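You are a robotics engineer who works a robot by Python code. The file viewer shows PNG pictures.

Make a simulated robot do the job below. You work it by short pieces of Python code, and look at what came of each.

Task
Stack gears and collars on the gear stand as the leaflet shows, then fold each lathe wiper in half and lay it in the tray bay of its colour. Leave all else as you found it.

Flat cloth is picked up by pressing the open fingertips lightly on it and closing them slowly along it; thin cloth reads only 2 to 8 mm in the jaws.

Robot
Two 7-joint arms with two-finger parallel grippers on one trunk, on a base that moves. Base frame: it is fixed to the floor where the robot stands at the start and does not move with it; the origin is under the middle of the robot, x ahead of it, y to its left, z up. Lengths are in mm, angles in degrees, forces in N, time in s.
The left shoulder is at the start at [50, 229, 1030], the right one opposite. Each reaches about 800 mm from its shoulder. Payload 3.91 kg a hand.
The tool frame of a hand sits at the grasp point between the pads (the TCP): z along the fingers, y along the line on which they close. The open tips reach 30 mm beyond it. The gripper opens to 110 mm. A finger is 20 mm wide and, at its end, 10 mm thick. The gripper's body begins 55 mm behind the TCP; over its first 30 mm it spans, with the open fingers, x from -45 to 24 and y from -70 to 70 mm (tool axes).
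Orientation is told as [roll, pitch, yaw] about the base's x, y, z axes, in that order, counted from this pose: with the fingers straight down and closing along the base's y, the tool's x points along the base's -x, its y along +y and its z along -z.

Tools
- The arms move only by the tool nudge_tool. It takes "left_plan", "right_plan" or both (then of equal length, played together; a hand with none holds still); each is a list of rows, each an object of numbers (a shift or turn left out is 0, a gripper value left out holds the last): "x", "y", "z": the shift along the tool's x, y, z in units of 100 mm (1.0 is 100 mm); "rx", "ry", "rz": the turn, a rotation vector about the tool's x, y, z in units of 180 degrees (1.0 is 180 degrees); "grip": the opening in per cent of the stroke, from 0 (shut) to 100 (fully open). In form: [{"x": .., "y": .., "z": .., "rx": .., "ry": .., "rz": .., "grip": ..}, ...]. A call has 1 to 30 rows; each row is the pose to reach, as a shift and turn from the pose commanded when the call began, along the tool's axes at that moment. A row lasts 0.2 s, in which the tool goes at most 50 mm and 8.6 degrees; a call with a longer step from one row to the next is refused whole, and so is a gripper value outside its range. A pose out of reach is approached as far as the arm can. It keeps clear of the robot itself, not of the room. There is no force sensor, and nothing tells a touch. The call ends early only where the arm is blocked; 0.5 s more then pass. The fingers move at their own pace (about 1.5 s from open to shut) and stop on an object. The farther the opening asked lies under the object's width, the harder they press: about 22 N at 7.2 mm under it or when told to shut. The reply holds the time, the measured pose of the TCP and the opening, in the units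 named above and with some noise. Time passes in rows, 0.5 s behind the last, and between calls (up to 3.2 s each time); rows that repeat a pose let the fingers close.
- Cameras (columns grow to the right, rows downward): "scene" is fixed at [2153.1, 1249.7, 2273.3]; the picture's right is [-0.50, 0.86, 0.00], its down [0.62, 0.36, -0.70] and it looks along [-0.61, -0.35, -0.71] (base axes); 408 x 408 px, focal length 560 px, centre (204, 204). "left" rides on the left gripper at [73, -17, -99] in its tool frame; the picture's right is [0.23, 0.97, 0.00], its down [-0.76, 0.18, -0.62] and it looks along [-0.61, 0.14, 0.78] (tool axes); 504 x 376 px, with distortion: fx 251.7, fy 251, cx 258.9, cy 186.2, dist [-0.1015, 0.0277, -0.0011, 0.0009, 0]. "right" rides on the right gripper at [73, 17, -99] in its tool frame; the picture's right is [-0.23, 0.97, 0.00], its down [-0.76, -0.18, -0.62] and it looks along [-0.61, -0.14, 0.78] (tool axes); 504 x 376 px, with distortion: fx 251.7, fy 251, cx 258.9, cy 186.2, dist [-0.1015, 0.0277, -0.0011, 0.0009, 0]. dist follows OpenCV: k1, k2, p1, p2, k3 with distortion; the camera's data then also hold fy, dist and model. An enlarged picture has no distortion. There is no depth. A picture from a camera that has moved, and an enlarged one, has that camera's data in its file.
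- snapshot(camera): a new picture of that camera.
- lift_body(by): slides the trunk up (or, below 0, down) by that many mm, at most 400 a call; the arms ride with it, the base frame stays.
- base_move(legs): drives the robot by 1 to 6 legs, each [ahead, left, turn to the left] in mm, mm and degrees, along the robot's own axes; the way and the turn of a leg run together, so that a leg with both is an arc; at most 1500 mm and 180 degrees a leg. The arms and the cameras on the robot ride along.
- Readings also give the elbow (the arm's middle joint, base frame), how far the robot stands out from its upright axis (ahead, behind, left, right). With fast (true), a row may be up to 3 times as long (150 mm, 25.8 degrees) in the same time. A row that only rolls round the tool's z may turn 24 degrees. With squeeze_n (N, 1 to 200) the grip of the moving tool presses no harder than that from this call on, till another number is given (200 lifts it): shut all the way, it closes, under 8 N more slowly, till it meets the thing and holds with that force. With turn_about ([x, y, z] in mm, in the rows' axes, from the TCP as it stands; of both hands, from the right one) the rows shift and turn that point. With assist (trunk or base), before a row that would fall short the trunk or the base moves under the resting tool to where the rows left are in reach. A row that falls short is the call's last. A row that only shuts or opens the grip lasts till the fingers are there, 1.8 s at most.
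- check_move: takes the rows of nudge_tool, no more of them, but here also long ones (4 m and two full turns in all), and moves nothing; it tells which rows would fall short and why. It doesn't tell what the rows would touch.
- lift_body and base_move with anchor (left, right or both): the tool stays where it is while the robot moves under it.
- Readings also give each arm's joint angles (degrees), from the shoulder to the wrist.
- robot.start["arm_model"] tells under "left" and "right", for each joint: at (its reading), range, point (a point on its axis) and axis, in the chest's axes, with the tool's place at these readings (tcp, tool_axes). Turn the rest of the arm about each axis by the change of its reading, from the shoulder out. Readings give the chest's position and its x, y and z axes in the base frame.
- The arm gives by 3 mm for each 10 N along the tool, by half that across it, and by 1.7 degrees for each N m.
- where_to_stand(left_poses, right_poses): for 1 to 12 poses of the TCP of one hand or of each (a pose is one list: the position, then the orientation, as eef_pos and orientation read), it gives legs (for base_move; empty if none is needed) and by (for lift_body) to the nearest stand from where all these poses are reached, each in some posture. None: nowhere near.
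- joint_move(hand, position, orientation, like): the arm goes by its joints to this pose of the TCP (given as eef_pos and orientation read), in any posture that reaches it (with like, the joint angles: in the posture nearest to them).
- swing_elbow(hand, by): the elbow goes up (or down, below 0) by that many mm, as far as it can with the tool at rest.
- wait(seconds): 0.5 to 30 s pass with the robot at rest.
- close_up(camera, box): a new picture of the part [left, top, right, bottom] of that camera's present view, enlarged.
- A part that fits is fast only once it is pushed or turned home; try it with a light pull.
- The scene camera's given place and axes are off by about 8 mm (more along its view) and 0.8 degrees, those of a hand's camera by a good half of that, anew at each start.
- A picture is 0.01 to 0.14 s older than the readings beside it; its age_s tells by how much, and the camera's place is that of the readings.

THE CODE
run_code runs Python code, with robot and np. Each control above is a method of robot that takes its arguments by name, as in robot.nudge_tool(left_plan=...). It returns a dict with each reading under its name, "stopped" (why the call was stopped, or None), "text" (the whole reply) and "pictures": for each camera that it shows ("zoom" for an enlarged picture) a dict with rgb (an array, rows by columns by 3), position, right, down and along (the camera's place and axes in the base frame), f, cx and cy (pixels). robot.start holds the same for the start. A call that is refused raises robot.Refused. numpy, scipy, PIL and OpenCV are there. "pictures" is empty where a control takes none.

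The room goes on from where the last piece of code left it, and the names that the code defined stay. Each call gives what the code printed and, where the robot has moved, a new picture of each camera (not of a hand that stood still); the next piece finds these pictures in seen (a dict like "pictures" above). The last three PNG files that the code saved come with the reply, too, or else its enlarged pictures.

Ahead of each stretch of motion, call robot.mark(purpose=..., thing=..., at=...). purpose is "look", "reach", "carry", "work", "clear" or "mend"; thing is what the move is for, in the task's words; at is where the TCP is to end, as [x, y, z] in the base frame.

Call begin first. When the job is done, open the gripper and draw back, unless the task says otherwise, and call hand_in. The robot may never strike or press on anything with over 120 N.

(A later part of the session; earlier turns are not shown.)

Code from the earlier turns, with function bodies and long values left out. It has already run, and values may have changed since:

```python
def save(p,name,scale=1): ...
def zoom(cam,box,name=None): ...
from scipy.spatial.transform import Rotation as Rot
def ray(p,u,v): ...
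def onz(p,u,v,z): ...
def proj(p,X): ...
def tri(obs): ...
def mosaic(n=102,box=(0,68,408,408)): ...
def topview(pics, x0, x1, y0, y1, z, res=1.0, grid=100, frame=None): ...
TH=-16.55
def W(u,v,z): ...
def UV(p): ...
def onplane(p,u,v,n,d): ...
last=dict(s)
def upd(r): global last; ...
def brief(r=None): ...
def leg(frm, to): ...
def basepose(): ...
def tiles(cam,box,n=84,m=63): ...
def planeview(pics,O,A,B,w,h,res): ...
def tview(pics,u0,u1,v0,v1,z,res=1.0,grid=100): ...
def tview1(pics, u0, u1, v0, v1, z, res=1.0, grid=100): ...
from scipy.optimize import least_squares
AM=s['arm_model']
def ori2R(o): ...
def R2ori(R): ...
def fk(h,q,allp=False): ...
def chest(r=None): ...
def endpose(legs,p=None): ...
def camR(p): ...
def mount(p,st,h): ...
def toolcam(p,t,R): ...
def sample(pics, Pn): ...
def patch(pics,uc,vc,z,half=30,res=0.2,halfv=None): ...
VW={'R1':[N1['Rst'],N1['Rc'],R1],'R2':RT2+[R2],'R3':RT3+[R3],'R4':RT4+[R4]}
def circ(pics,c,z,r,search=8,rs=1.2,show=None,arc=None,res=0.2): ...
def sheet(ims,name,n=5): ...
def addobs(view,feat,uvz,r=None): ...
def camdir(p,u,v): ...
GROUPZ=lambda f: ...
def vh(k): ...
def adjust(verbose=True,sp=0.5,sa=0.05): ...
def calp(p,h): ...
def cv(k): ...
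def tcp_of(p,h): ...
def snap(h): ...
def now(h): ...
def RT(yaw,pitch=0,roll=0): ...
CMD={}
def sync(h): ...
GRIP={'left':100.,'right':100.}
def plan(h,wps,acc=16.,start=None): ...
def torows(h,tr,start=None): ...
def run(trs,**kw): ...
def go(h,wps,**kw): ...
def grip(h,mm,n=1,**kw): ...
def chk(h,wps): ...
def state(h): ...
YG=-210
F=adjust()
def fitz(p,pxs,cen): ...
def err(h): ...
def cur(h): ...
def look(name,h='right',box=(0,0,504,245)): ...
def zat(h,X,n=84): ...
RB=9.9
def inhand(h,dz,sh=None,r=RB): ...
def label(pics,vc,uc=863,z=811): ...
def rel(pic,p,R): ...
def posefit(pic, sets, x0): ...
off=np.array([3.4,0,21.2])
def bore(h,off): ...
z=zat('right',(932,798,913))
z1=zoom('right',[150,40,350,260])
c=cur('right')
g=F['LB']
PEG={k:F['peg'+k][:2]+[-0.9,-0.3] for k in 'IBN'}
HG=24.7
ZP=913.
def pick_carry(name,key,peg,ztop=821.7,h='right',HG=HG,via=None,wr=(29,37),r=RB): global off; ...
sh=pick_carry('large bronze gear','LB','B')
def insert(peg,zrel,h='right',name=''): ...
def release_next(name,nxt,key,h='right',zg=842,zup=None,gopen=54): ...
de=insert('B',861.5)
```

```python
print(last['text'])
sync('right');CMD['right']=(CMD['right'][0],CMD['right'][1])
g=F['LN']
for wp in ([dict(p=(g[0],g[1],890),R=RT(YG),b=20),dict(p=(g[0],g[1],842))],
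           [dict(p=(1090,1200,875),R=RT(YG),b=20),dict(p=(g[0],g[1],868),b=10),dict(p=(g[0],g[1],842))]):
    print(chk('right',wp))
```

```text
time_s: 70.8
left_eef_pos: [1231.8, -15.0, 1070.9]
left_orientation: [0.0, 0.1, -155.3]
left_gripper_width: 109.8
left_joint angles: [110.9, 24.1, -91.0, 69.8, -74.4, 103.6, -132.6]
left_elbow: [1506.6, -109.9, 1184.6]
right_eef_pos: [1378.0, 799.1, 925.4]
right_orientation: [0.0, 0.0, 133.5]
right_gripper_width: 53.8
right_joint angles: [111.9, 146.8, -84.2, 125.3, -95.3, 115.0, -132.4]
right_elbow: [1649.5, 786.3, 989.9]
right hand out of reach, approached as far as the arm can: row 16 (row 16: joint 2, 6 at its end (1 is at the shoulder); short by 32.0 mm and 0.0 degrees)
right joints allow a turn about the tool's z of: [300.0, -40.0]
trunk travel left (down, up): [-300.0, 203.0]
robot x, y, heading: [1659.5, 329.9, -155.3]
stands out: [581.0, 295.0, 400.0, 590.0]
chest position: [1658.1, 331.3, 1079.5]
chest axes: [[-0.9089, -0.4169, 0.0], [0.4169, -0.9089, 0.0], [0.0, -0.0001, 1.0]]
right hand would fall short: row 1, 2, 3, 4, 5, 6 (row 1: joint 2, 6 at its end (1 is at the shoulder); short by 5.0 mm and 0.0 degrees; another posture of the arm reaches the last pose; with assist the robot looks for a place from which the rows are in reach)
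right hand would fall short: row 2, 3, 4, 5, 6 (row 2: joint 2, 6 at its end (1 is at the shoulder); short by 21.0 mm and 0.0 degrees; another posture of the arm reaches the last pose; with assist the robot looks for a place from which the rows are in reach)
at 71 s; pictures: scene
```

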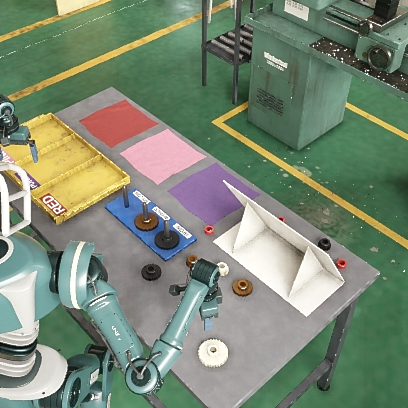

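```python
def ik(h,pos,R,elbz,q0,ch=None):
    c0,Rc=ch or chest();rg=np.array(AM[h]['range'])
    def f(q):
        t,Rt,pts=fk(h,q,True)
        return np.r_[c0+Rc@t-pos,200*Rot.from_matrix((Rc@Rt)@R.T).as_rotvec(),0.2*((c0+Rc@pts[3])[2]-elbz)]
    o=least_squares(f,q0);t,Rt,pts=fk(h,o.x,True)
    return o.x,np.linalg.norm(o.fun[:6]),UV(c0+Rc@pts[3]),np.minimum(o.x-rg[:,0],rg[:,1]-o.x).min()
np.set_printoptions(precision=1)
for nm,p in [('now',(1092,1158,925)),('LN',(1113,1216,842)),('LNup',(1113,1216,900)),('MN',(1135,1083,842)),('MNup',(1135,1083,900)),('MI',(1056,862,842))]:
    q=np.array([88,123,-88,125,-88,90,-106.])
    for ez in(1200,1150,1100,1050,1000):
        q_,e,el,m=ik('right',W(*p),RT(YG),ez,q);print(nm,ez,q_,round(e,1),el,round(m,1))
```

```text
now 1200 [  63.5  152.   -82.4  125.4  -73.6   72.5 -136.4] 0.0 [1376.2 1207.  1200. ] -5.0
now 1150 [  74.9  150.6  -82.3  125.4  -79.1   82.6 -133.9] 0.0 [1383.7 1221.8 1150. ] -3.6
now 1100 [  86.   149.3  -82.5  125.4  -84.    92.5 -132.4] 0.0 [1383.6 1229.5 1100. ] -2.3
now 1050 [  97.3  148.1  -83.   125.4  -88.8  102.4 -131.8] 0.0 [1376.4 1230.6 1050. ] -1.1
now 1000 [ 109.1  146.9  -83.8  125.4  -93.8  112.8 -132. ] 0.0 [1361.7 1224.5 1000. ] 0.1
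LN 1200 [  61.1  149.4 -102.3  117.9  -78.1   55.2 -146.8] 0.0 [1362.3 1210.2 1200. ] -2.4
LN 1150 [  73.6  151.7 -101.3  117.9  -85.6   66.5 -145. ] 0.0 [1389.5 1220.3 1150. ] -4.7
LN 1100 [  84.9  153.6 -100.   117.9  -91.7   77.  -144.7] 0.0 [1405.8 1223.  1100. ] -6.6
LN 1050 [  95.6  155.1  -98.4  117.9  -97.3   87.  -145.5] 0.0 [1413.1 1219.6 1050. ] -8.1
LN 1000 [ 106.3  156.4  -96.5  117.9 -103.2   97.  -147.3] 0.0 [1411.9 1210.5 1000. ] -9.4
LNup 1200 [  63.6  155.   -91.9  118.6  -74.3   67.5 -148.8] 0.0 [1392.5 1202.4 1200. ] -8.0
LNup 1150 [  75.   155.2  -90.2  118.6  -81.    77.9 -146.5] 0.0 [1407.6 1214.5 1150. ] -8.2
LNup 1100 [  85.8  155.1  -88.6  118.6  -86.8   87.9 -145.4] 0.0 [1413.5 1220.3 1100. ] -8.1
LNup 1050 [  96.5  154.7  -87.   118.6  -92.4   97.8 -145.3] 0.0 [1411.  1220.4 1050. ] -7.7
LNup 1000 [ 107.5  154.1  -85.5  118.6  -98.4  108.  -146.3] 0.0 [1399.9 1214.8 1000. ] -7.1
MN 1200 [  60.5  146.9  -97.2  142.3  -93.1   56.1 -114.1] 0.0 [1347.9 1212.6 1200. ] 0.1
MN 1150 [  73.1  148.5  -99.8  142.3  -96.    67.2 -115.1] 0.0 [1372.5 1224.6 1150. ] -1.5
MN 1100 [  84.6  150.4 -101.8  142.3  -98.6   77.5 -116.4] 0.0 [1389.4 1228.  1100. ] -3.4
MN 1050 [  95.4  152.5 -103.2  142.3 -101.4   87.3 -118.2] 0.0 [1399.8 1224.2 1050. ] -5.5
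MN 1000 [ 106.   154.8 -104.1  142.3 -104.4   97.1 -120.4] 0.0 [1404.  1213.4 1000. ] -7.8
MNup 1200 [  63.9  154.   -84.2  143.2  -80.3   67.8 -120.3] 0.0 [1387.3 1204.  1200. ] -7.0
MNup 1150 [  75.1  153.1  -85.4  143.2  -83.7   78.  -118.8] 0.0 [1396.8 1218.1 1150. ] -6.1
MNup 1100 [  85.8  152.5  -86.7  143.2  -86.7   87.9 -118. ] 0.0 [1399.8 1224.9 1100. ] -5.5
MNup 1050 [  96.6  152.   -88.1  143.2  -89.5   97.6 -117.7] 0.0 [1396.9 1225.1 1050. ] -5.0
MNup 1000 [ 107.6  151.8  -89.6  143.2  -92.4  107.6 -117.8] 0.0 [1387.9 1218.4 1000. ] -4.8
MI 1200 [-13.2 115.1 -10.  136.4 -89.3  55.9 -61.9] 0.0 [1084.2 1109.6 1200. ] 7.6
MI 1150 [ -7.5 104.4 -10.7 136.4 -93.2  67.  -62.2] 0.0 [1086.4 1136.7 1150. ] 7.6
MI 1100 [ 190.6   85.3 -204.1  136.4  -96.6   77.3  -63.1] 0.0 [1091.6 1152.6 1100. ] -57.1
MI 1050 [ 150.3   95.6 -159.4  136.4 -100.    87.2  -64.6] 0.0 [1099.4 1158.9 1050. ] -12.4
MI 1000 [ 164.9  105.1 -169.5  136.4 -103.7   97.   -66.6] 0.0 [1109.6 1156.  1000. ] -22.5
at 71 s; pictures: none, as the robot has not moved
```

```python
def chest_at(u,v,hd,z): return W(u,v,z),Rot.from_euler('z',hd+TH,degrees=True).as_matrix()
TG={'LN':(1113,1216,842),'LNu':(1113,1216,920),'MN':(1135,1083,842),'MNu':(1135,1083,920),'MI':(1056,862,842),'MB':(881,1110,900),'pN':(931,568,990),'pNl':(931,568,862)}
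for cand in [(1497,789,-138.8,1180),(1497,740,-150,1080),(1497,720,-155,1080),(1497,700,-145,1080),(1510,720,-150,1080)]:
    print(cand)
    for nm,p in TG.items():
        q_,e,el,m=ik('right',W(*p),RT(YG),cand[3]+10,np.array([88,100,-88,110,-88,90,-106.]),chest_at(*cand));print('  ',nm,q_,round(e,1),round(m,1))
```

```text
(1497, 789, -138.8, 1180)
   LN [  85.4  145.5 -119.5  111.1  -98.7   58.8 -141.7] 0.0 1.5
   LNu [  86.8  152.5 -104.1  116.6  -94.5   74.8 -144.4] 0.0 -5.5
   MN [  84.5  139.8 -125.4  133.9 -116.2   59.9 -108.8] 0.0 7.2
   MNu [  86.4  149.  -107.6  140.8 -103.4   75.4 -115.8] 0.0 -2.0
   MI [ 116.1   80.8 -152.2  128.7 -111.4   59.6  -57.3] 0.0 -5.2
   MB [  77.5  104.6  -98.    86.1  -85.3   70.2 -128.3] 0.0 42.4
   pN [ 92.4  31.9 -94.2  70.3 -87.1  87.9 -70.6] 0.0 27.1
   pNl [  94.3   23.9 -126.3   64.4  -69.6   61.3  -74.8] 0.0 20.7
(1497, 740, -150, 1080)
   LN [  86.5  136.5  -98.4  110.5  -91.4   78.9 -146.1] 0.0 10.5
   LNu [  87.9  137.5  -84.1  110.9  -86.9   93.6 -146.4] 0.0 9.5
   MN [  86.2  134.4  -99.8  135.2  -97.1   79.3 -118.8] 0.0 8.8
   MNu [  88.   135.6  -82.2  135.7  -84.4   93.4 -119.6] 0.0 8.3
   MI [ 108.7   81.8 -120.5  130.5  -95.8   79.2  -71.5] 0.0 13.5
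   MB [  40.6   92.5  -41.1   78.2  -88.    89.9 -133.4] 0.0 25.1
   pN [ 90.6  18.6 -69.9  61.8 -99.4 108.1 -78.2] 0.0 6.9
   pNl [  92.6   21.3 -100.6   65.2  -83.7   82.3  -76.8] 0.0 32.7
(1497, 720, -155, 1080)
   LN [  85.9  128.5  -97.7  106.8  -90.7   78.9 -146.8] 0.0 18.5
   LNu [  87.5  129.5  -83.8  107.3  -87.2   93.6 -147.1] 0.0 17.5
   MN [  85.6  126.9  -98.6  131.7  -96.1   79.3 -119.8] 0.0 12.3
   MNu [  87.6  128.1  -82.1  132.3  -84.9   93.5 -120.6] 0.0 11.7
   MI [ 102.    77.4 -113.4  127.5  -95.1   79.2  -75. ] 0.0 16.5
   MB [ 107.    83.5 -107.7   72.4  -88.    89.9 -136.4] 0.0 25.1
   pN [  90.5   13.6  -69.    58.6 -100.9  108.2  -81.6] 0.0 6.8
   pNl [  92.6   16.4 -100.8   62.1  -83.    82.3  -80. ] 0.0 32.7
(1497, 700, -145, 1080)
   LN [  86.8  143.2  -99.   101.3  -89.6   78.8 -157.2] 0.0 3.8
   LNu [  88.1  144.2  -84.8  101.7  -87.6   93.7 -157.3] 0.0 2.8
   MN [  86.9  146.8 -100.1  129.3  -95.5   79.2 -132.2] 0.0 0.2
   MNu [  88.3  147.9  -83.3  129.8  -85.2   93.5 -132.9] 0.0 -0.9
   MI [ 75.1 100.3 -87.8 134.5 -96.9  79.3 -80.1] 0.0 9.5
   MB [  80.3  101.2  -81.1   74.5  -88.    89.9 -141.6] 0.0 25.1
   pN [ 90.9  35.5 -72.6  77.9 -93.2 107.7 -73. ] 0.0 7.3
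   pNl [ 93.   37.8 -99.8  80.9 -86.4  82.5 -72.4] 0.0 32.5
(1510, 720, -150, 1080)
   LN [  86.3  134.   -98.2  104.7  -90.3   78.9 -149.4] 0.0 13.0
   LNu [  87.8  134.9  -84.2  105.1  -87.4   93.6 -149.6] 0.0 12.1
   MN [  86.2  133.7  -99.2  130.4  -95.8   79.2 -123. ] 0.0 13.3
   MNu [  87.9  134.8  -82.6  130.9  -85.    93.5 -123.6] 0.0 12.2
   MI [ 120.2   84.8 -131.9  128.4  -95.3   79.2  -76.9] 0.0 15.1
   MB [ 172.9   88.1 -173.7   71.4  -88.    89.9 -138.4] 0.0 -26.7
   pN [ 90.6  21.7 -70.2  62.8 -99.  108.1 -80.2] 0.0 6.9
   pNl [  92.7   24.3 -100.6   66.2  -83.9   82.3  -78.8] 0.0 32.7
at 71 s; pictures: none, as the robot has not moved
```

```python
np.set_printoptions(precision=2)
def run(trs,**kw):
    n=max(len(t) for t in trs.values());trs={h:list(t)+[t[-1]]*(n-len(t)) for h,t in trs.items()}
    k=int(np.ceil(n/30));cuts=[round(i*n/k) for i in range(k+1)]
    for a,b in zip(cuts[:-1],cuts[1:]):
        rows={h+'_plan':torows(h,t[a:b]) for h,t in trs.items()}
        t_=robot.check_move(**rows)['text']
        if 'every row is in reach' not in t_: raise RuntimeError('not moved: '+t_)
        r=upd(robot.nudge_tool(**rows,**kw))
        for h,t in trs.items(): CMD[h]=t[b-1][:2];GRIP[h]=t[b-1][2]
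        if r['stopped'] or 'out of reach' in r['text']:
            for h in trs: sync(h)
            raise RuntimeError('stopped: '+str(r['stopped'])+'\n'+r['text'])
    return r
robot.mark(purpose='reach',thing='large nylon gear',at=list(W(1113,1216,842)))
r=upd(robot.base_move(legs=[leg(basepose(),(1507,730,-151))]));brief()
sync('right');sync('left')
g=F['LN']
wp=[dict(p=(g[0],g[1],895),R=RT(YG),b=25),dict(p=(g[0],g[1],842),v=30)]
print(chk('right',wp))
```

```text
left uvz [1107.02  354.73 1070.3 ] ori [-0.1, 0.0, -167.5] w 109.8 q [110.9, 24.0, -91.0, 69.7, -74.4, 103.6, -132.6] elb [1387.98  280.91 1184.9 ]
right uvz [1189.45 1176.14  924.9 ] ori [0.0, -0.1, 121.3] w 53.8 q [111.9, 146.8, -84.2, 125.4, -95.2, 115.1, -132.4] elb [1462.76 1180.06  992.1 ]
base uv [1508.51  732.97] hd -151.1 chest z 1080.2 t 72.2 stopped None
every row is in reach
at 72 s; pictures: scene, right, left
```

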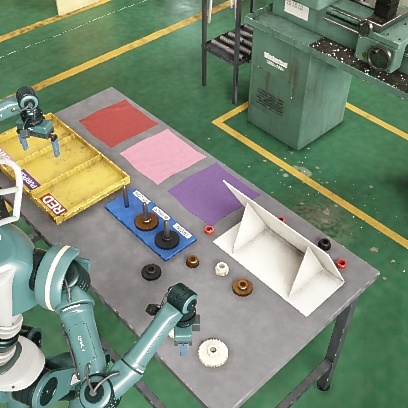

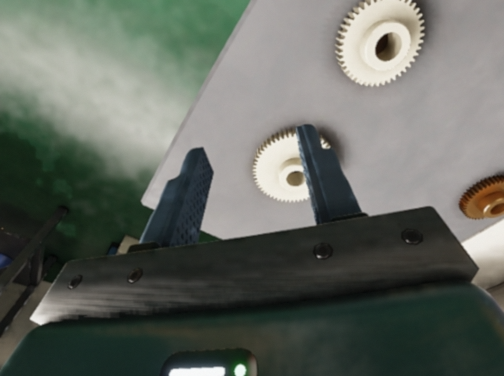

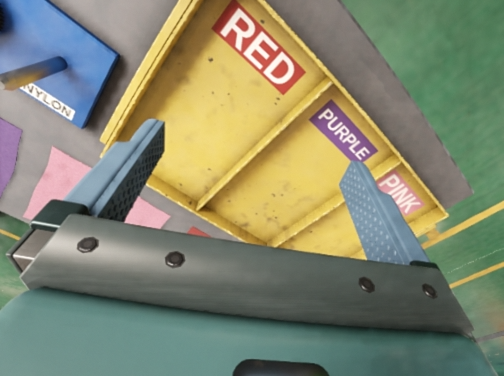

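```python
VW['L5']=tiles('left',(0,0,504,250))+[snap('left')]
go('right',wp);state('right')
sh=pick_carry('large nylon gear','LN','N')
save(zoom('right',[160,50,340,200]),'b.png',1.5)
```

```text
right at [1113.84 1216.99  841.4 ] err [ 0.31  0.89 -0.6 ] rot [-0.1   0.2  -0.18] w 53.8 q [98.6, 134.6, -100.7, 107.4, -96.9, 87.3, -147.4] elb [1412.75 1207.55 1050.  ] chest 1083.9 t 74.1
before (np.float64(9.891971947707441), array([1114.53, 1215.81,  821.6 ]), array([ 1.3 ,  0.62, 19.7 ]))
w 33.3 closed (np.float64(9.956735267663758), array([1113.51, 1216.46,  822.38]), array([-0.02, -0.26, 20.36]))
right at [930.95 567.61 967.18] err [ 0.08 -0.47  1.11] rot [-0.14  0.21 -0.13] w 33.3 q [93.0, 19.7, -79.7, 61.1, -93.2, 101.0, -79.6] elb [1048.53  839.77 1101.  ] chest 1081.3 t 79.1
hover (np.float64(9.956845521775607), array([931.24, 567.48, 947.5 ]), array([-0.07, -0.23, 20.36]))
bore [930.77 567.57 934.82] peg [930.86 568.09]
at 79 s; pictures: scene, right, b.png
```

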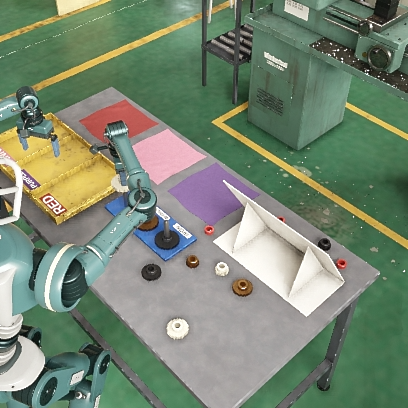

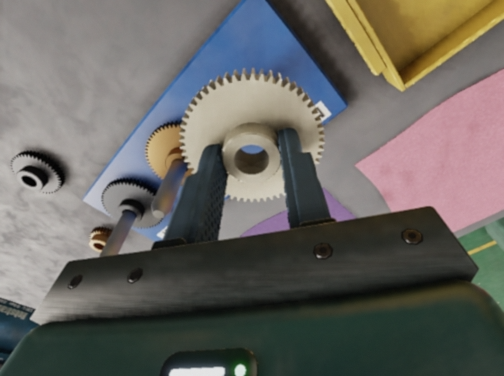

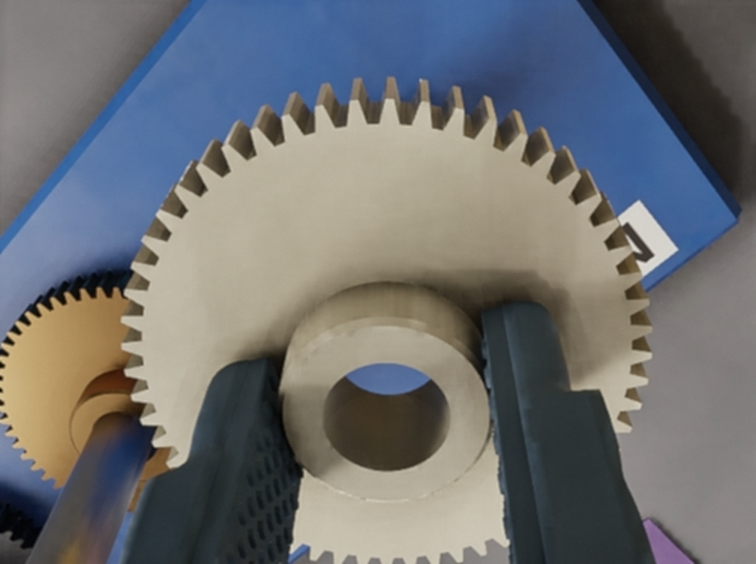

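```python
sh=[]
for k in 'BI':
    print(k,circ([zat('right',F['peg'+k])],F['peg'+k][:2],913,5.0,search=4,rs=.3,show=sh,res=.1),F['peg'+k])
sheet(sh,'a.png')
F['MI']=np.array([1056.2,861.6,821.7])
de=insert('N',863);print(de)
save(zoom('right',[150,40,350,260]),'b.png',1.5)
assert de[2]<2.5
release_next('large nylon gear','medium iron gear','MI')
```

```text
B (array([931.99, 681.55, 913.  ]), np.float64(4.957175225175585)) [931.84 683.27 913.05]
I (array([928.81, 801.61, 913.  ]), np.float64(5.005845225788649)) [932.06 798.39 913.05]
right at [930.29 569.74 862.54] err [-0.67  1.14  0.65] rot [-0.06  0.2  -0.15] w 33.3 q [83.5, 21.2, -83.2, 63.7, -97.6, 91.0, -78.8] elb [1045.83  845.33 1050.  ] chest 1081.3 t 81.1
bore [930.11 569.74 830.18]
[-0.75  1.61 -0.46]
right at [1055.76  863.1   842.75] err [-0.44  1.5   0.75] rot [-0.    0.06 -0.21] w 53.2 q [78.0, 82.4, -87.4, 128.2, -97.0, 83.7, -74.7] elb [1152.02 1143.43 1069.3 ] chest 1081.6 t 85.1
at 85 s; pictures: scene, right, a.png, b.png
```

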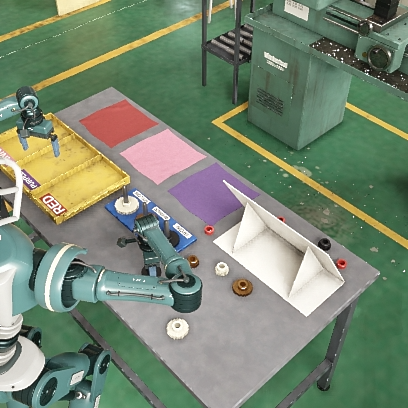

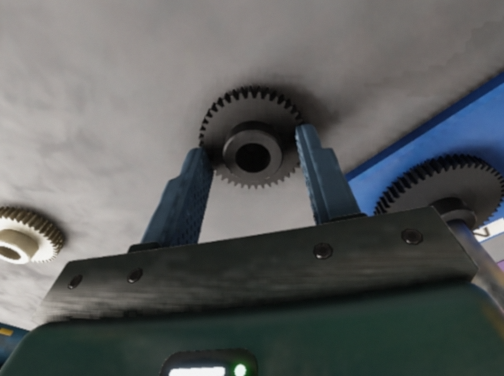

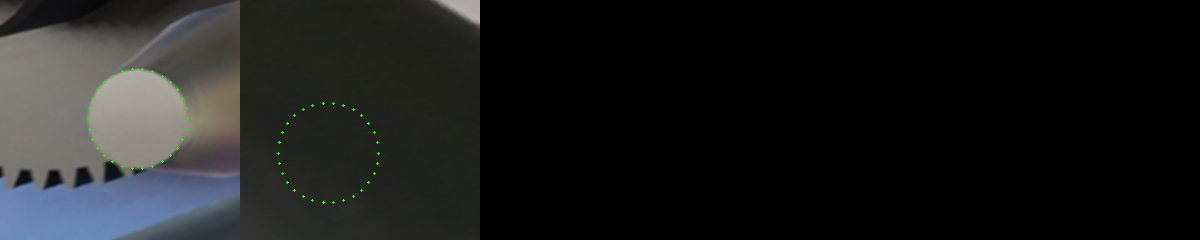

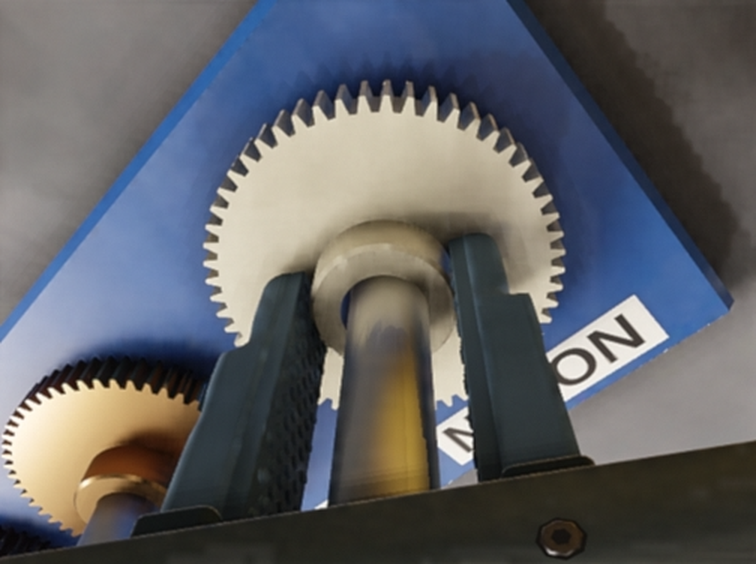

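```python
def pick_carry(name,key,peg,ztop=821.7,h='right',HG=HG,rg=34,wr=(29,37),r=RB,R2=None,mid=None):
    global off,DZ
    p,R=now(h);dz=p[2]-ztop
    print('before',inhand(h,dz,r=r)[1:])
    grip(h,0);w=last[h+'_gripper_width'];p,R=now(h);dz=p[2]-ztop;DZ=dz
    ih=inhand(h,dz,r=r);print('w',w,'closed',ih[1:]);assert wr[0]<w<wr[1]
    off=ih[3].copy();off[1]=0
    Re=CMD[h][1] if R2 is None else R2
    t=np.r_[PEG[peg],0]-UV(Re@off)*[1,1,0];zh=ZP+6+HG+dz
    robot.mark(purpose='carry',thing=name,at=list(W(t[0],t[1],zh)))
    c=cur(h);d=c[:2]-t[:2];L_=np.linalg.norm(d);d/=L_
    # first point along the way that comes near any peg
    ks=np.arange(L_,0,-2.);near=[k for k in ks if min(np.linalg.norm(t[:2]+d*k-PEG[q]) for q in PEG)<rg+9+45]
    k=near[0]
    if L_-k<90: wp=[dict(p=(c[0],c[1],zh+25),b=45)]
    else: m=t[:2]+d*k;wp=[dict(p=(c[0],c[1],c[2]+85),b=45),dict(p=(m[0],m[1],zh+22),b=40)]
    if mid is not None: wp=mid(c,t,zh)
    wp+=[dict(p=(t[0],t[1],zh+18),b=16,R=Re),dict(p=(t[0],t[1],zh))]
    tr=np.array([UV(x[0]) for x in plan(h,wp)])
    cl=min(max(np.linalg.norm(x[:2]-PEG[q])-rg-9,x[2]-dz-HG-ZP) for x in tr[:-2] for q in PEG);print('clear',cl);assert cl>5
    go(h,wp)
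    state(h);sh=[];ih=inhand(h,dz,sh,r=r);print('hover',ih[1:]);off=ih[3].copy();off[1]=0
    print('bore',bore(h,off),'peg',PEG[peg]);return sh
PEG={k:F['peg'+k][:2]+[-0.7,-0.4] for k in 'IBN'}
sh=pick_carry('medium iron gear','MI','I')
save(zoom('right',[160,50,340,200]),'b.png',1.5)
```

```text
before (np.float64(9.972729057940802), array([1056.22,  861.85,  822.58]), array([ 0.51,  0.69, 21.05]))
w 33.4 closed (np.float64(9.982587418606563), array([1056.6 ,  862.42,  822.7 ]), array([ 0.38, -0.33, 21.25]))
clear 24.9649042803685
right at [931.23 797.68 966.16] err [ 0.2  -0.51  1.2 ] rot [-0.12  0.07 -0.27] w 33.4 q [91.8, 60.4, -78.6, 95.2, -88.0, 102.8, -85.8] elb [1078.33 1051.22 1088.8 ] chest 1081.6 t 88.1
hover (np.float64(10.005085278300882), array([932.27, 797.12, 946.17]), array([ 0.4 , -0.32, 21.25]))
bore [931.54 797.4  932.91] peg [931.36 797.99]
at 88 s; pictures: scene, right, b.png
```

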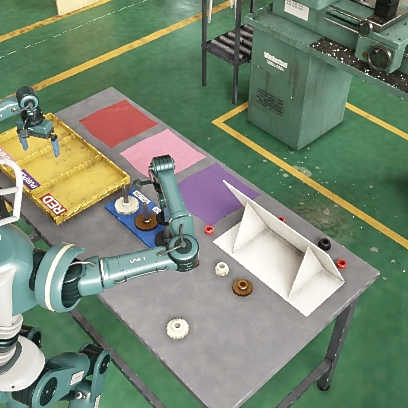

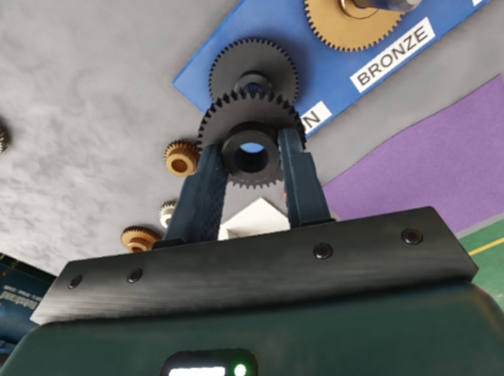

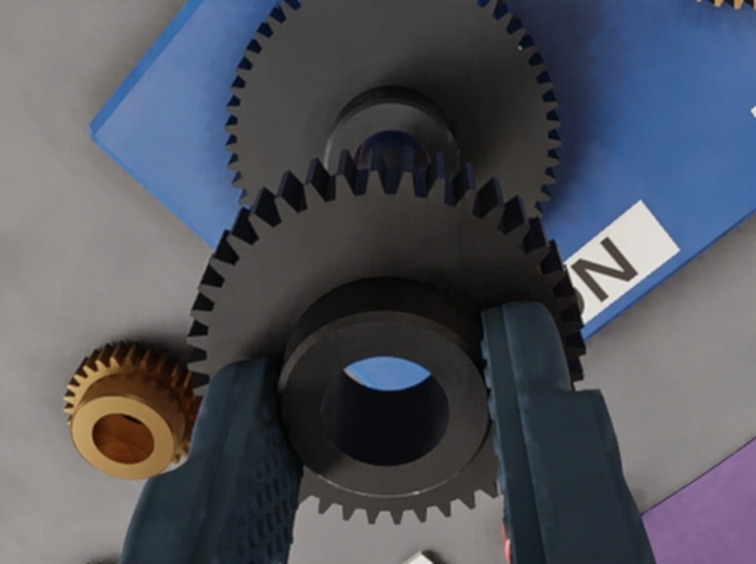

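```python
de=insert('I',811+2*HG+DZ+1);print(de)
save(zoom('right',[150,40,350,260]),'a.png',1.2)
assert de[2]<2.5
release_next('medium iron gear','medium bronze gear','MB',zg=841.5)
save(snap('right'),'b.png',1.2)
sh=pick_carry('medium bronze gear','MB','B')
```

```text
right at [930.37 799.64 881.6 ] err [-0.48  0.87  0.15] rot [-0.07  0.07 -0.18] w 33.3 q [82.6, 61.7, -81.5, 97.0, -93.3, 92.2, -86.0] elb [1083.18 1060.9  1062.7 ] chest 1081.6 t 89.9
bore [930.68 799.4  848.35]
[-0.68  1.37 -1.05]
right at [ 881.53 1110.99  841.9 ] err [0.18 0.74 0.4 ] rot [-0.16  0.15 -0.15] w 54.0 q [75.3, 87.9, -83.7, 73.0, -88.0, 81.8, -135.9] elb [1175.69 1161.73 1072.7 ] chest 1081.9 t 93.7
before (np.float64(9.96088932225354), array([ 881.4 , 1110.32,  822.43]), array([-0.22,  0.44, 20.2 ]))
w 33.6 closed (np.float64(9.981644012304812), array([ 881.97, 1110.32,  822.68]), array([ 0.12, -0.29, 20.18]))
clear 24.318173518747017
right at [929.56 681.95 964.31] err [-1.47 -0.98  0.43] rot [-0.08  0.09 -0.23] w 33.6 q [92.0, 41.2, -79.2, 83.2, -90.0, 102.1, -78.7] elb [1045.95  951.67 1092.3 ] chest 1081.1 t 97.8
hover (np.float64(10.004393566777559), array([930.36, 681.48, 945.37]), array([ 0.17, -0.26, 20.18]))
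bore [929.66 681.82 932.13] peg [931.14 682.87]
at 98 s; pictures: scene, right, a.png, b.png
```

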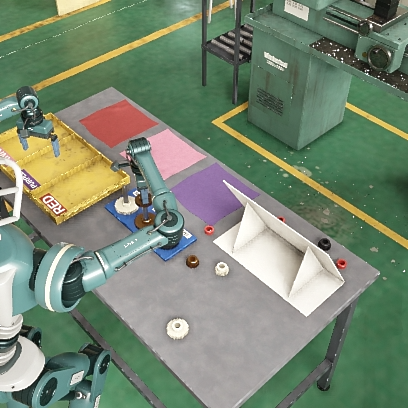

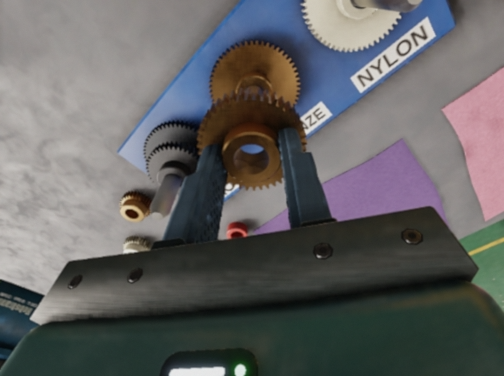

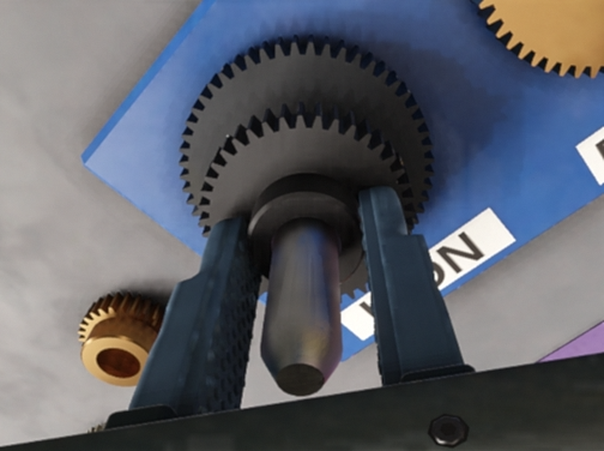

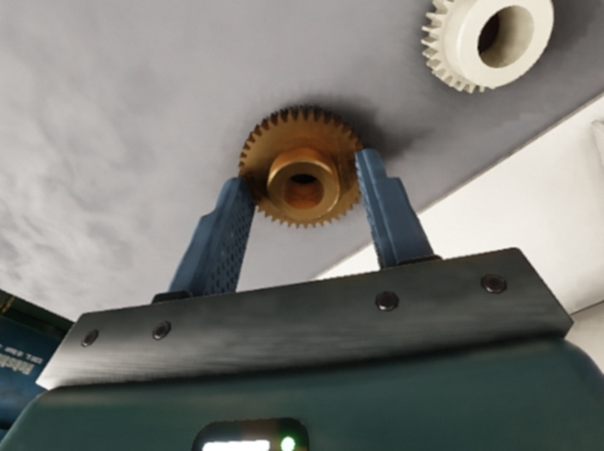

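```python
def insert(peg,zrel,h='right',bias=(0.3,-0.7)):
    b=bore(h,off);c=cur(h);e=err(h);d=PEG[peg]-b[:2]+bias;x,y=c[:2]+d;zt=zrel-e[2]+0.6
    wp=[dict(p=(x,y,c[2]-5),v=10,b=3)]
    wp+=[dict(p=(x,y,c[2]-25),v=10,b=3),dict(p=(x,y,zt),v=20)] if zt<c[2]-35 else [dict(p=(x,y,zt),v=10)]
    go(h,wp);state(h);print('bore',bore(h,off))
    return err(h)-e
de=insert('B',811+2*HG+DZ+1);print(de)
save(zoom('right',[150,40,350,260]),'a.png',1.2)
assert de[2]<2.5
release_next('medium bronze gear','medium nylon gear','MN',zg=841.5)
save(snap('right'),'b.png',1.2)
sh=pick_carry('medium nylon gear','MN','N')
```

```text
right at [931.97 682.72 882.64] err [-0.84 -0.55  0.88] rot [-0.04  0.08 -0.22] w 33.6 q [83.8, 42.4, -81.9, 85.5, -94.9, 93.4, -78.2] elb [1047.37  963.04 1056.2 ] chest 1081.1 t 99.6
bore [932.07 682.62 850.45]
[0.63 0.43 0.45]
right at [1134.62 1083.55  841.83] err [-0.57  0.4   0.33] rot [ 0.    0.13 -0.21] w 54.4 q [88.5, 131.8, -100.0, 132.4, -96.8, 81.0, -119.8] elb [1400.34 1212.11 1081.9 ] chest 1081.3 t 104.2
before (np.float64(9.90600923235783), array([1134.67, 1082.48,  821.77]), array([ 0.57,  0.86, 20.13]))
w 32.2 closed (np.float64(9.92913463571616), array([1135.25, 1083.17,  822.05]), array([ 0.6 , -0.2 , 20.33]))
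clear 24.31069106470136
right at [928.58 568.37 965.78] err [-1.96  0.09  1.74] rot [-0.1   0.07 -0.3 ] w 32.1 q [94.9, 19.9, -83.5, 60.9, -90.1, 99.3, -79.6] elb [1047.25  840.22 1106.4 ] chest 1081.3 t 108.9
hover (np.float64(9.932664919723884), array([929.32, 568.04, 945.84]), array([ 0.58, -0.2 , 20.34]))
bore [929.03 568.02 933.44] peg [931.06 567.99]
at 109 s; pictures: scene, right, a.png, b.png
```

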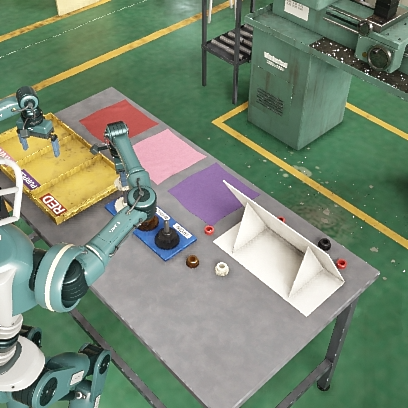

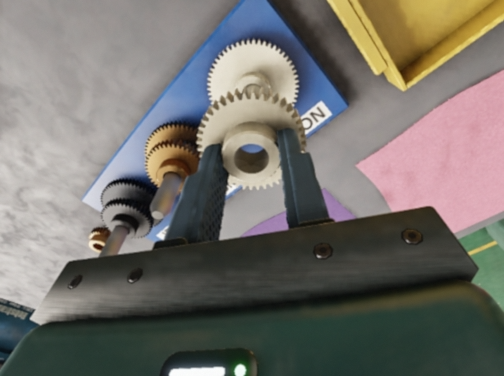

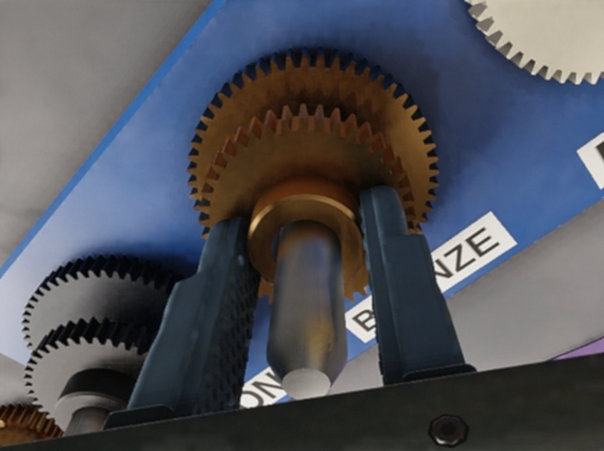

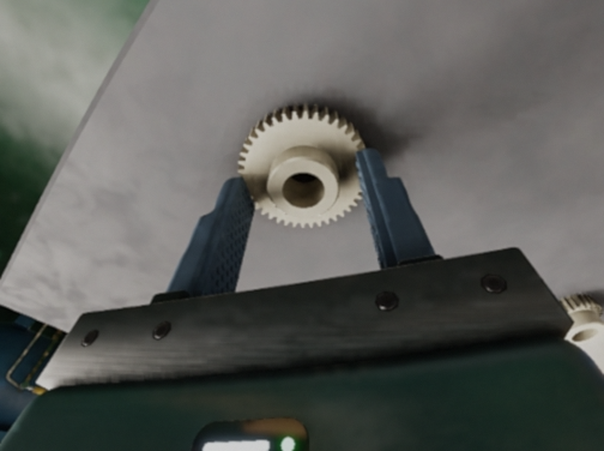

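```python
de=insert('N',811+2*HG+DZ+1,bias=(0,-0.5));print(de)
save(zoom('right',[150,40,350,260]),'a.png',1.2)
assert de[2]<2.5
release_next('medium nylon gear','small bronze gear','SB',zg=841.5)
save(snap('right'),'b.png',1.2)
sh=pick_carry('small bronze gear','SB','B',rg=23)
```

```text
right at [930.48 568.06 882.41] err [-2.08  0.32  1.82] rot [-0.    0.12 -0.27] w 32.1 q [87.2, 21.1, -86.2, 63.4, -93.7, 91.3, -78.6] elb [1047.8   845.39 1069.3 ] chest 1081.3 t 110.6
bore [930.91 567.77 850.07]
[-0.12  0.23  0.07]
right at [928.63 922.99 842.15] err [-0.78 -0.28  0.65] rot [ 0.1   0.17 -0.06] w 53.8 q [77.5, 79.4, -84.1, 99.3, -93.4, 84.0, -101.0] elb [1140.01 1135.06 1065.6 ] chest 1081.3 t 114.8
before (np.float64(9.988860300450725), array([928.95, 922.27, 822.76]), array([ 0.05,  0.28, 20.45]))
w 33.6 closed (np.float64(9.98171509339857), array([929.2 , 922.68, 822.68]), array([ 0.16, -0.29, 20.46]))
clear 24.42679653092739
right at [931.47 682.33 966.24] err [ 0.47 -0.62  2.07] rot [0.06 0.19 0.01] w 33.6 q [92.7, 41.3, -80.5, 83.4, -89.4, 101.4, -78.6] elb [1046.35  955.23 1096.6 ] chest 1082.3 t 118.4
hover (np.float64(10.002295102147711), array([932.25, 681.92, 947.  ]), array([ 0.2 , -0.27, 20.46]))
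bore [931.53 682.26 933.77] peg [931.14 682.87]
at 118 s; pictures: scene, right, a.png, b.png
```

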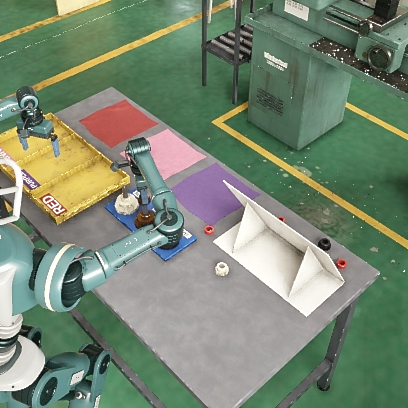

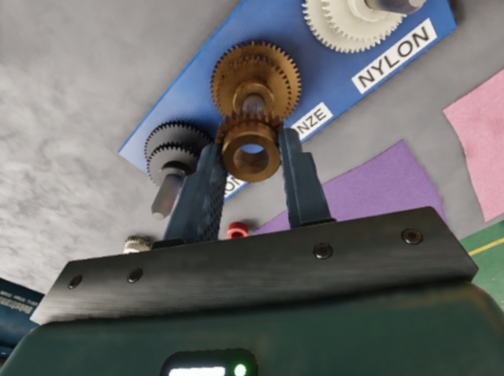

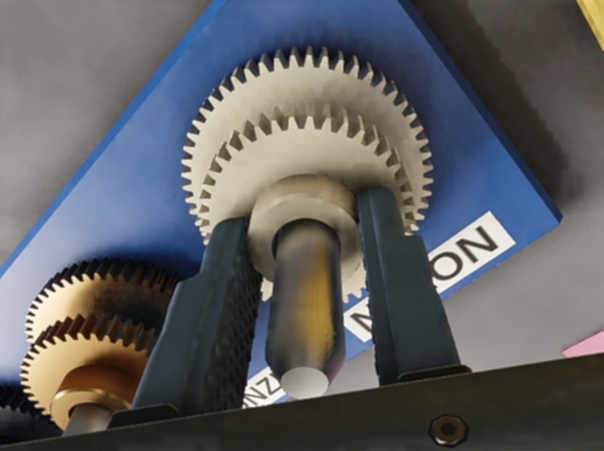

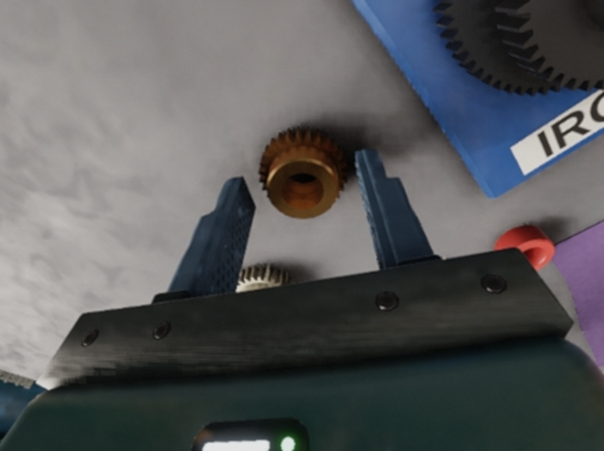

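```python
de=insert('B',811+3*HG+DZ+1,bias=(0,-0.4));print(de)
save(zoom('right',[150,40,350,260]),'a.png',1.2)
assert de[2]<2.5
release_next('small bronze gear','small nylon gear','SN',zg=841.5)
save(snap('right'),'b.png',1.2)
sh=pick_carry('small nylon gear','SN','N',rg=23)
```

```text
right at [930.18 682.52 905.89] err [-0.42 -0.62  0.8 ] rot [-0.09  0.18 -0.15] w 33.6 q [86.9, 42.2, -82.5, 84.8, -92.9, 95.1, -78.7] elb [1044.67  959.84 1073.  ] chest 1082.4 t 119.9
bore [930.25 682.37 873.43]
[-0.89 -0.01 -1.27]
right at [ 878.62 1013.32  841.98] err [-0.56  0.95  0.48] rot [-0.19  0.06 -0.02] w 53.5 q [76.2, 81.6, -83.1, 82.1, -90.9, 82.9, -120.6] elb [1149.95 1141.97 1067.6 ] chest 1082.1 t 123.8
before (np.float64(9.967933001729616), array([ 878.33, 1012.68,  822.52]), array([-0.45,  0.49, 20.28]))
w 33.3 closed (np.float64(9.984713074931754), array([ 878.6 , 1013.23,  822.71]), array([-0.56, -0.29, 20.3 ]))
clear 24.240114697945614
right at [931.56 567.31 966.5 ] err [ 0.02 -0.4   2.5 ] rot [-0.24  0.02  0.01] w 33.3 q [94.8, 19.9, -82.8, 60.9, -90.3, 99.7, -79.8] elb [1048.62  839.48 1104.7 ] chest 1075.2 t 128.2
hover (np.float64(9.99595665147373), array([931.75, 567.21, 947.35]), array([-0.53, -0.29, 20.3 ]))
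bore [931.09 567.44 934.21] peg [931.06 567.99]
at 128 s; pictures: scene, right, a.png, b.png
```

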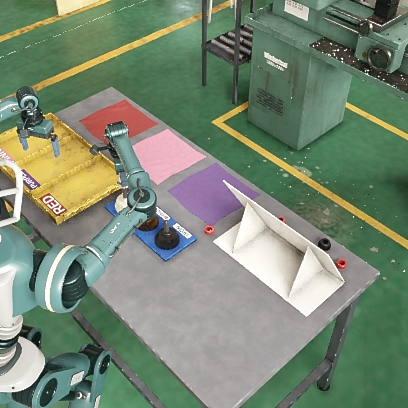

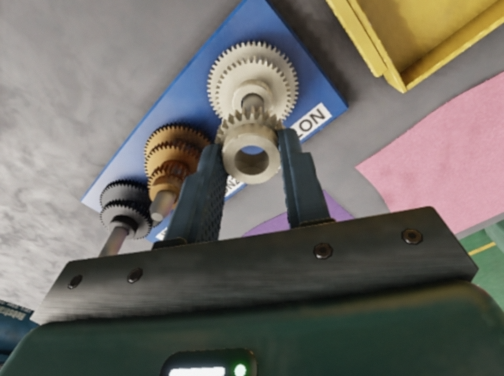

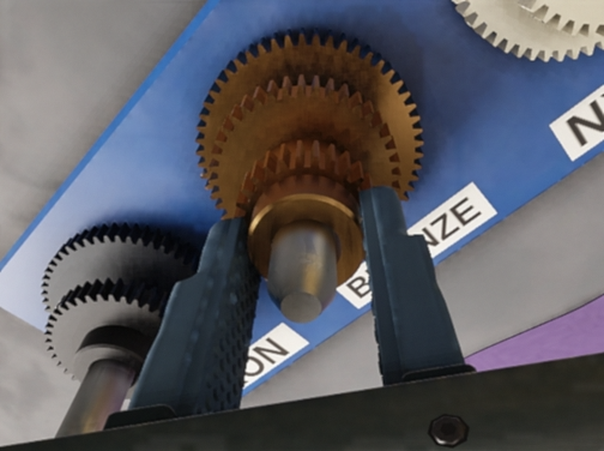

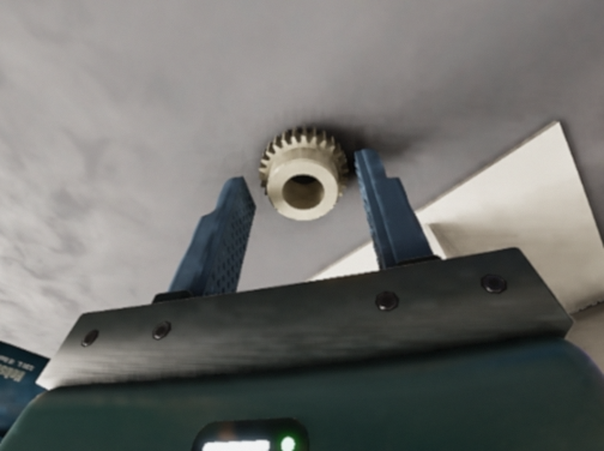

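```python
de=insert('N',811+3*HG+DZ+1,bias=(0.3,-0.4));print(de)
save(zoom('right',[150,40,350,260]),'a.png',1.2)
assert de[2]<2.5
robot.mark(purpose='clear',thing='small nylon gear',at=list(W(*cur('right')[:2],975)))
grip('right',50)
RC1=RT(-145,-20);zt_=UV(RC1[:,2]);print(zt_)
tipC=np.array([F['C1'][0],F['C1'][1],804.])
# the pad line through the collar's axis at z 808
pC=np.array([F['C1'][0],F['C1'][1],808.])-zt_*(30-4.3)
pre=pC-zt_*55
print(pC,pre)
c=cur('right')
robot.mark(purpose='reach',thing='collar beside the leaflet',at=list(W(*pC)))
wp=[dict(p=(c[0],c[1],985),b=28,g=54),dict(p=(880,800,985),b=40,R=RT(-160,-15)),dict(p=pC-zt_*125,b=30,R=RC1),dict(p=pre,v=30)]
go('right',wp);state('right')
```

```text
right at [932.64 569.22 906.97] err [0.84 1.36 2.47] rot [-0.14  0.1   0.13] w 33.3 q [89.4, 21.1, -84.6, 63.5, -92.8, 94.1, -78.9] elb [1048.22  844.68 1075.8 ] chest 1075.2 t 129.8
bore [932.13 569.4  874.67]
[ 0.82  1.76 -0.03]
[-0.28 -0.2  -0.94]
[797.22 862.44 832.15] [812.63 873.23 883.83]
right at [812.66 873.   884.37] err [ 0.04 -0.23  0.53] rot [ 0.04 -0.03 -0.17] w 54.4 q [95.8, 69.4, -100.7, 82.4, -89.9, 65.2, -172.5] elb [1102.88 1090.43 1091.2 ] chest 1081.2 t 134.1
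at 134 s; pictures: scene, right, a.png
```

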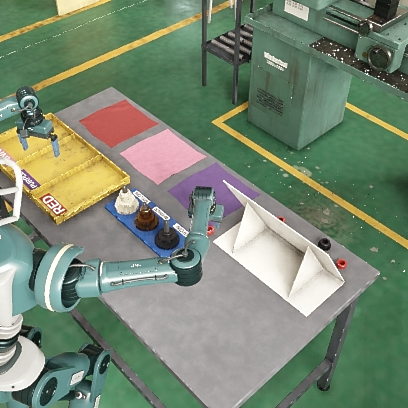

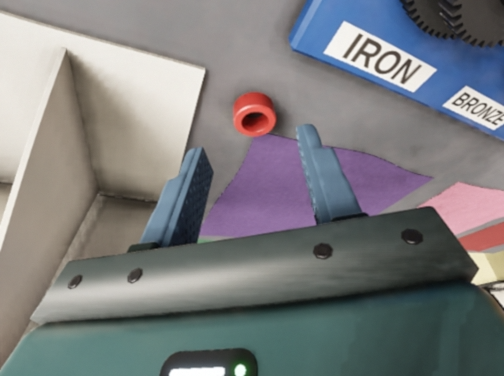

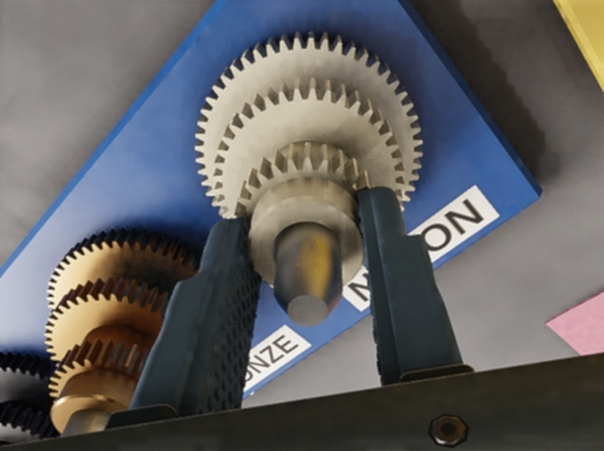

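```python
pics=look('R7')
sh=[]
c,r_=circ(pics,F['C1'][:2],813.5,9.9,search=5,rs=.6,show=sh,res=.1);print(c,r_)
c,r_=circ(VW['R7'],c[:2],813.5,9.9,search=8,rs=.6);addobs('R7','C1',c,r_)
cs=label(VW['R7'],800,uc=866)
for i,c in enumerate(cs): addobs('R7','labI%d'%i,c)
Fold=dict(F);F.update(adjust())
for f in('C1','C2','labI0','labB0','pegI','pegB','pegN','LI'):print(f,F[f])
z=zat('right',F['C1']);save(z,'b.png',2);sheet(sh,'a.png')
save(zoom('scene',[170,170,260,260]),'c.png',2)
```

```text
[789.37 856.48 813.5 ] 10.332964997950803
cal {'right': array([ 3.97, -0.52, -1.61, -0.06, -0.1 , -0.03]), 'left': array([ 0., -0.,  0.,  0., -0., -0.])} sd [0.35 0.34 0.62 0.06 0.05 0.08 3.   3.   3.   0.5  0.5  0.5 ] cost 20.294065173659618
{'R1': array([-0.19, -0.12,  0.14, -0.01,  0.  , -0.02]), 'R2': array([-0.1 ,  0.19, -0.46,  0.05,  0.01,  0.02]), 'R3': array([-0.44,  0.3 , -0.  ,  0.03,  0.05,  0.  ]), 'R4': array([ 0.27, -0.37, -0.32, -0.04, -0.03,  0.  ]), 'R5': array([-0.02, -0.38,  0.44, -0.01,  0.  , -0.02]), 'R6': array([-0.,  0.,  0.,  0., -0., -0.]), 'R7': array([ 0.5 ,  0.37,  0.2 , -0.01, -0.  ,  0.01])}
worst [('right', 'fing', np.float64(0.78)), ('R1', 'labI0', np.float64(0.65)), ('R1', 'labI2', np.float64(0.54)), ('right', 'fing', np.float64(0.52)), ('R1', 'labI1', np.float64(0.49)), ('right', 'fing', np.float64(0.43)), ('R3', 'labI0', np.float64(0.43)), ('R1', 'labB0', np.float64(0.42))]
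zsd {'col': np.float64(0.72), 'gear': np.float64(0.85), 'lab': np.float64(0.72), 'peg': np.float64(1.42)}
C1 [789.88 857.05 813.88]
C2 [573.43 999.58 813.88]
labI0 [873.8  838.4  811.65]
labB0 [873.68 723.62 811.65]
pegI [931.96 798.06 913.59]
pegB [931.71 683.02 913.59]
pegN [931.6  568.13 913.59]
LI [1012.53 1045.23  822.14]
at 134 s; pictures: b.png, a.png, c.png
```

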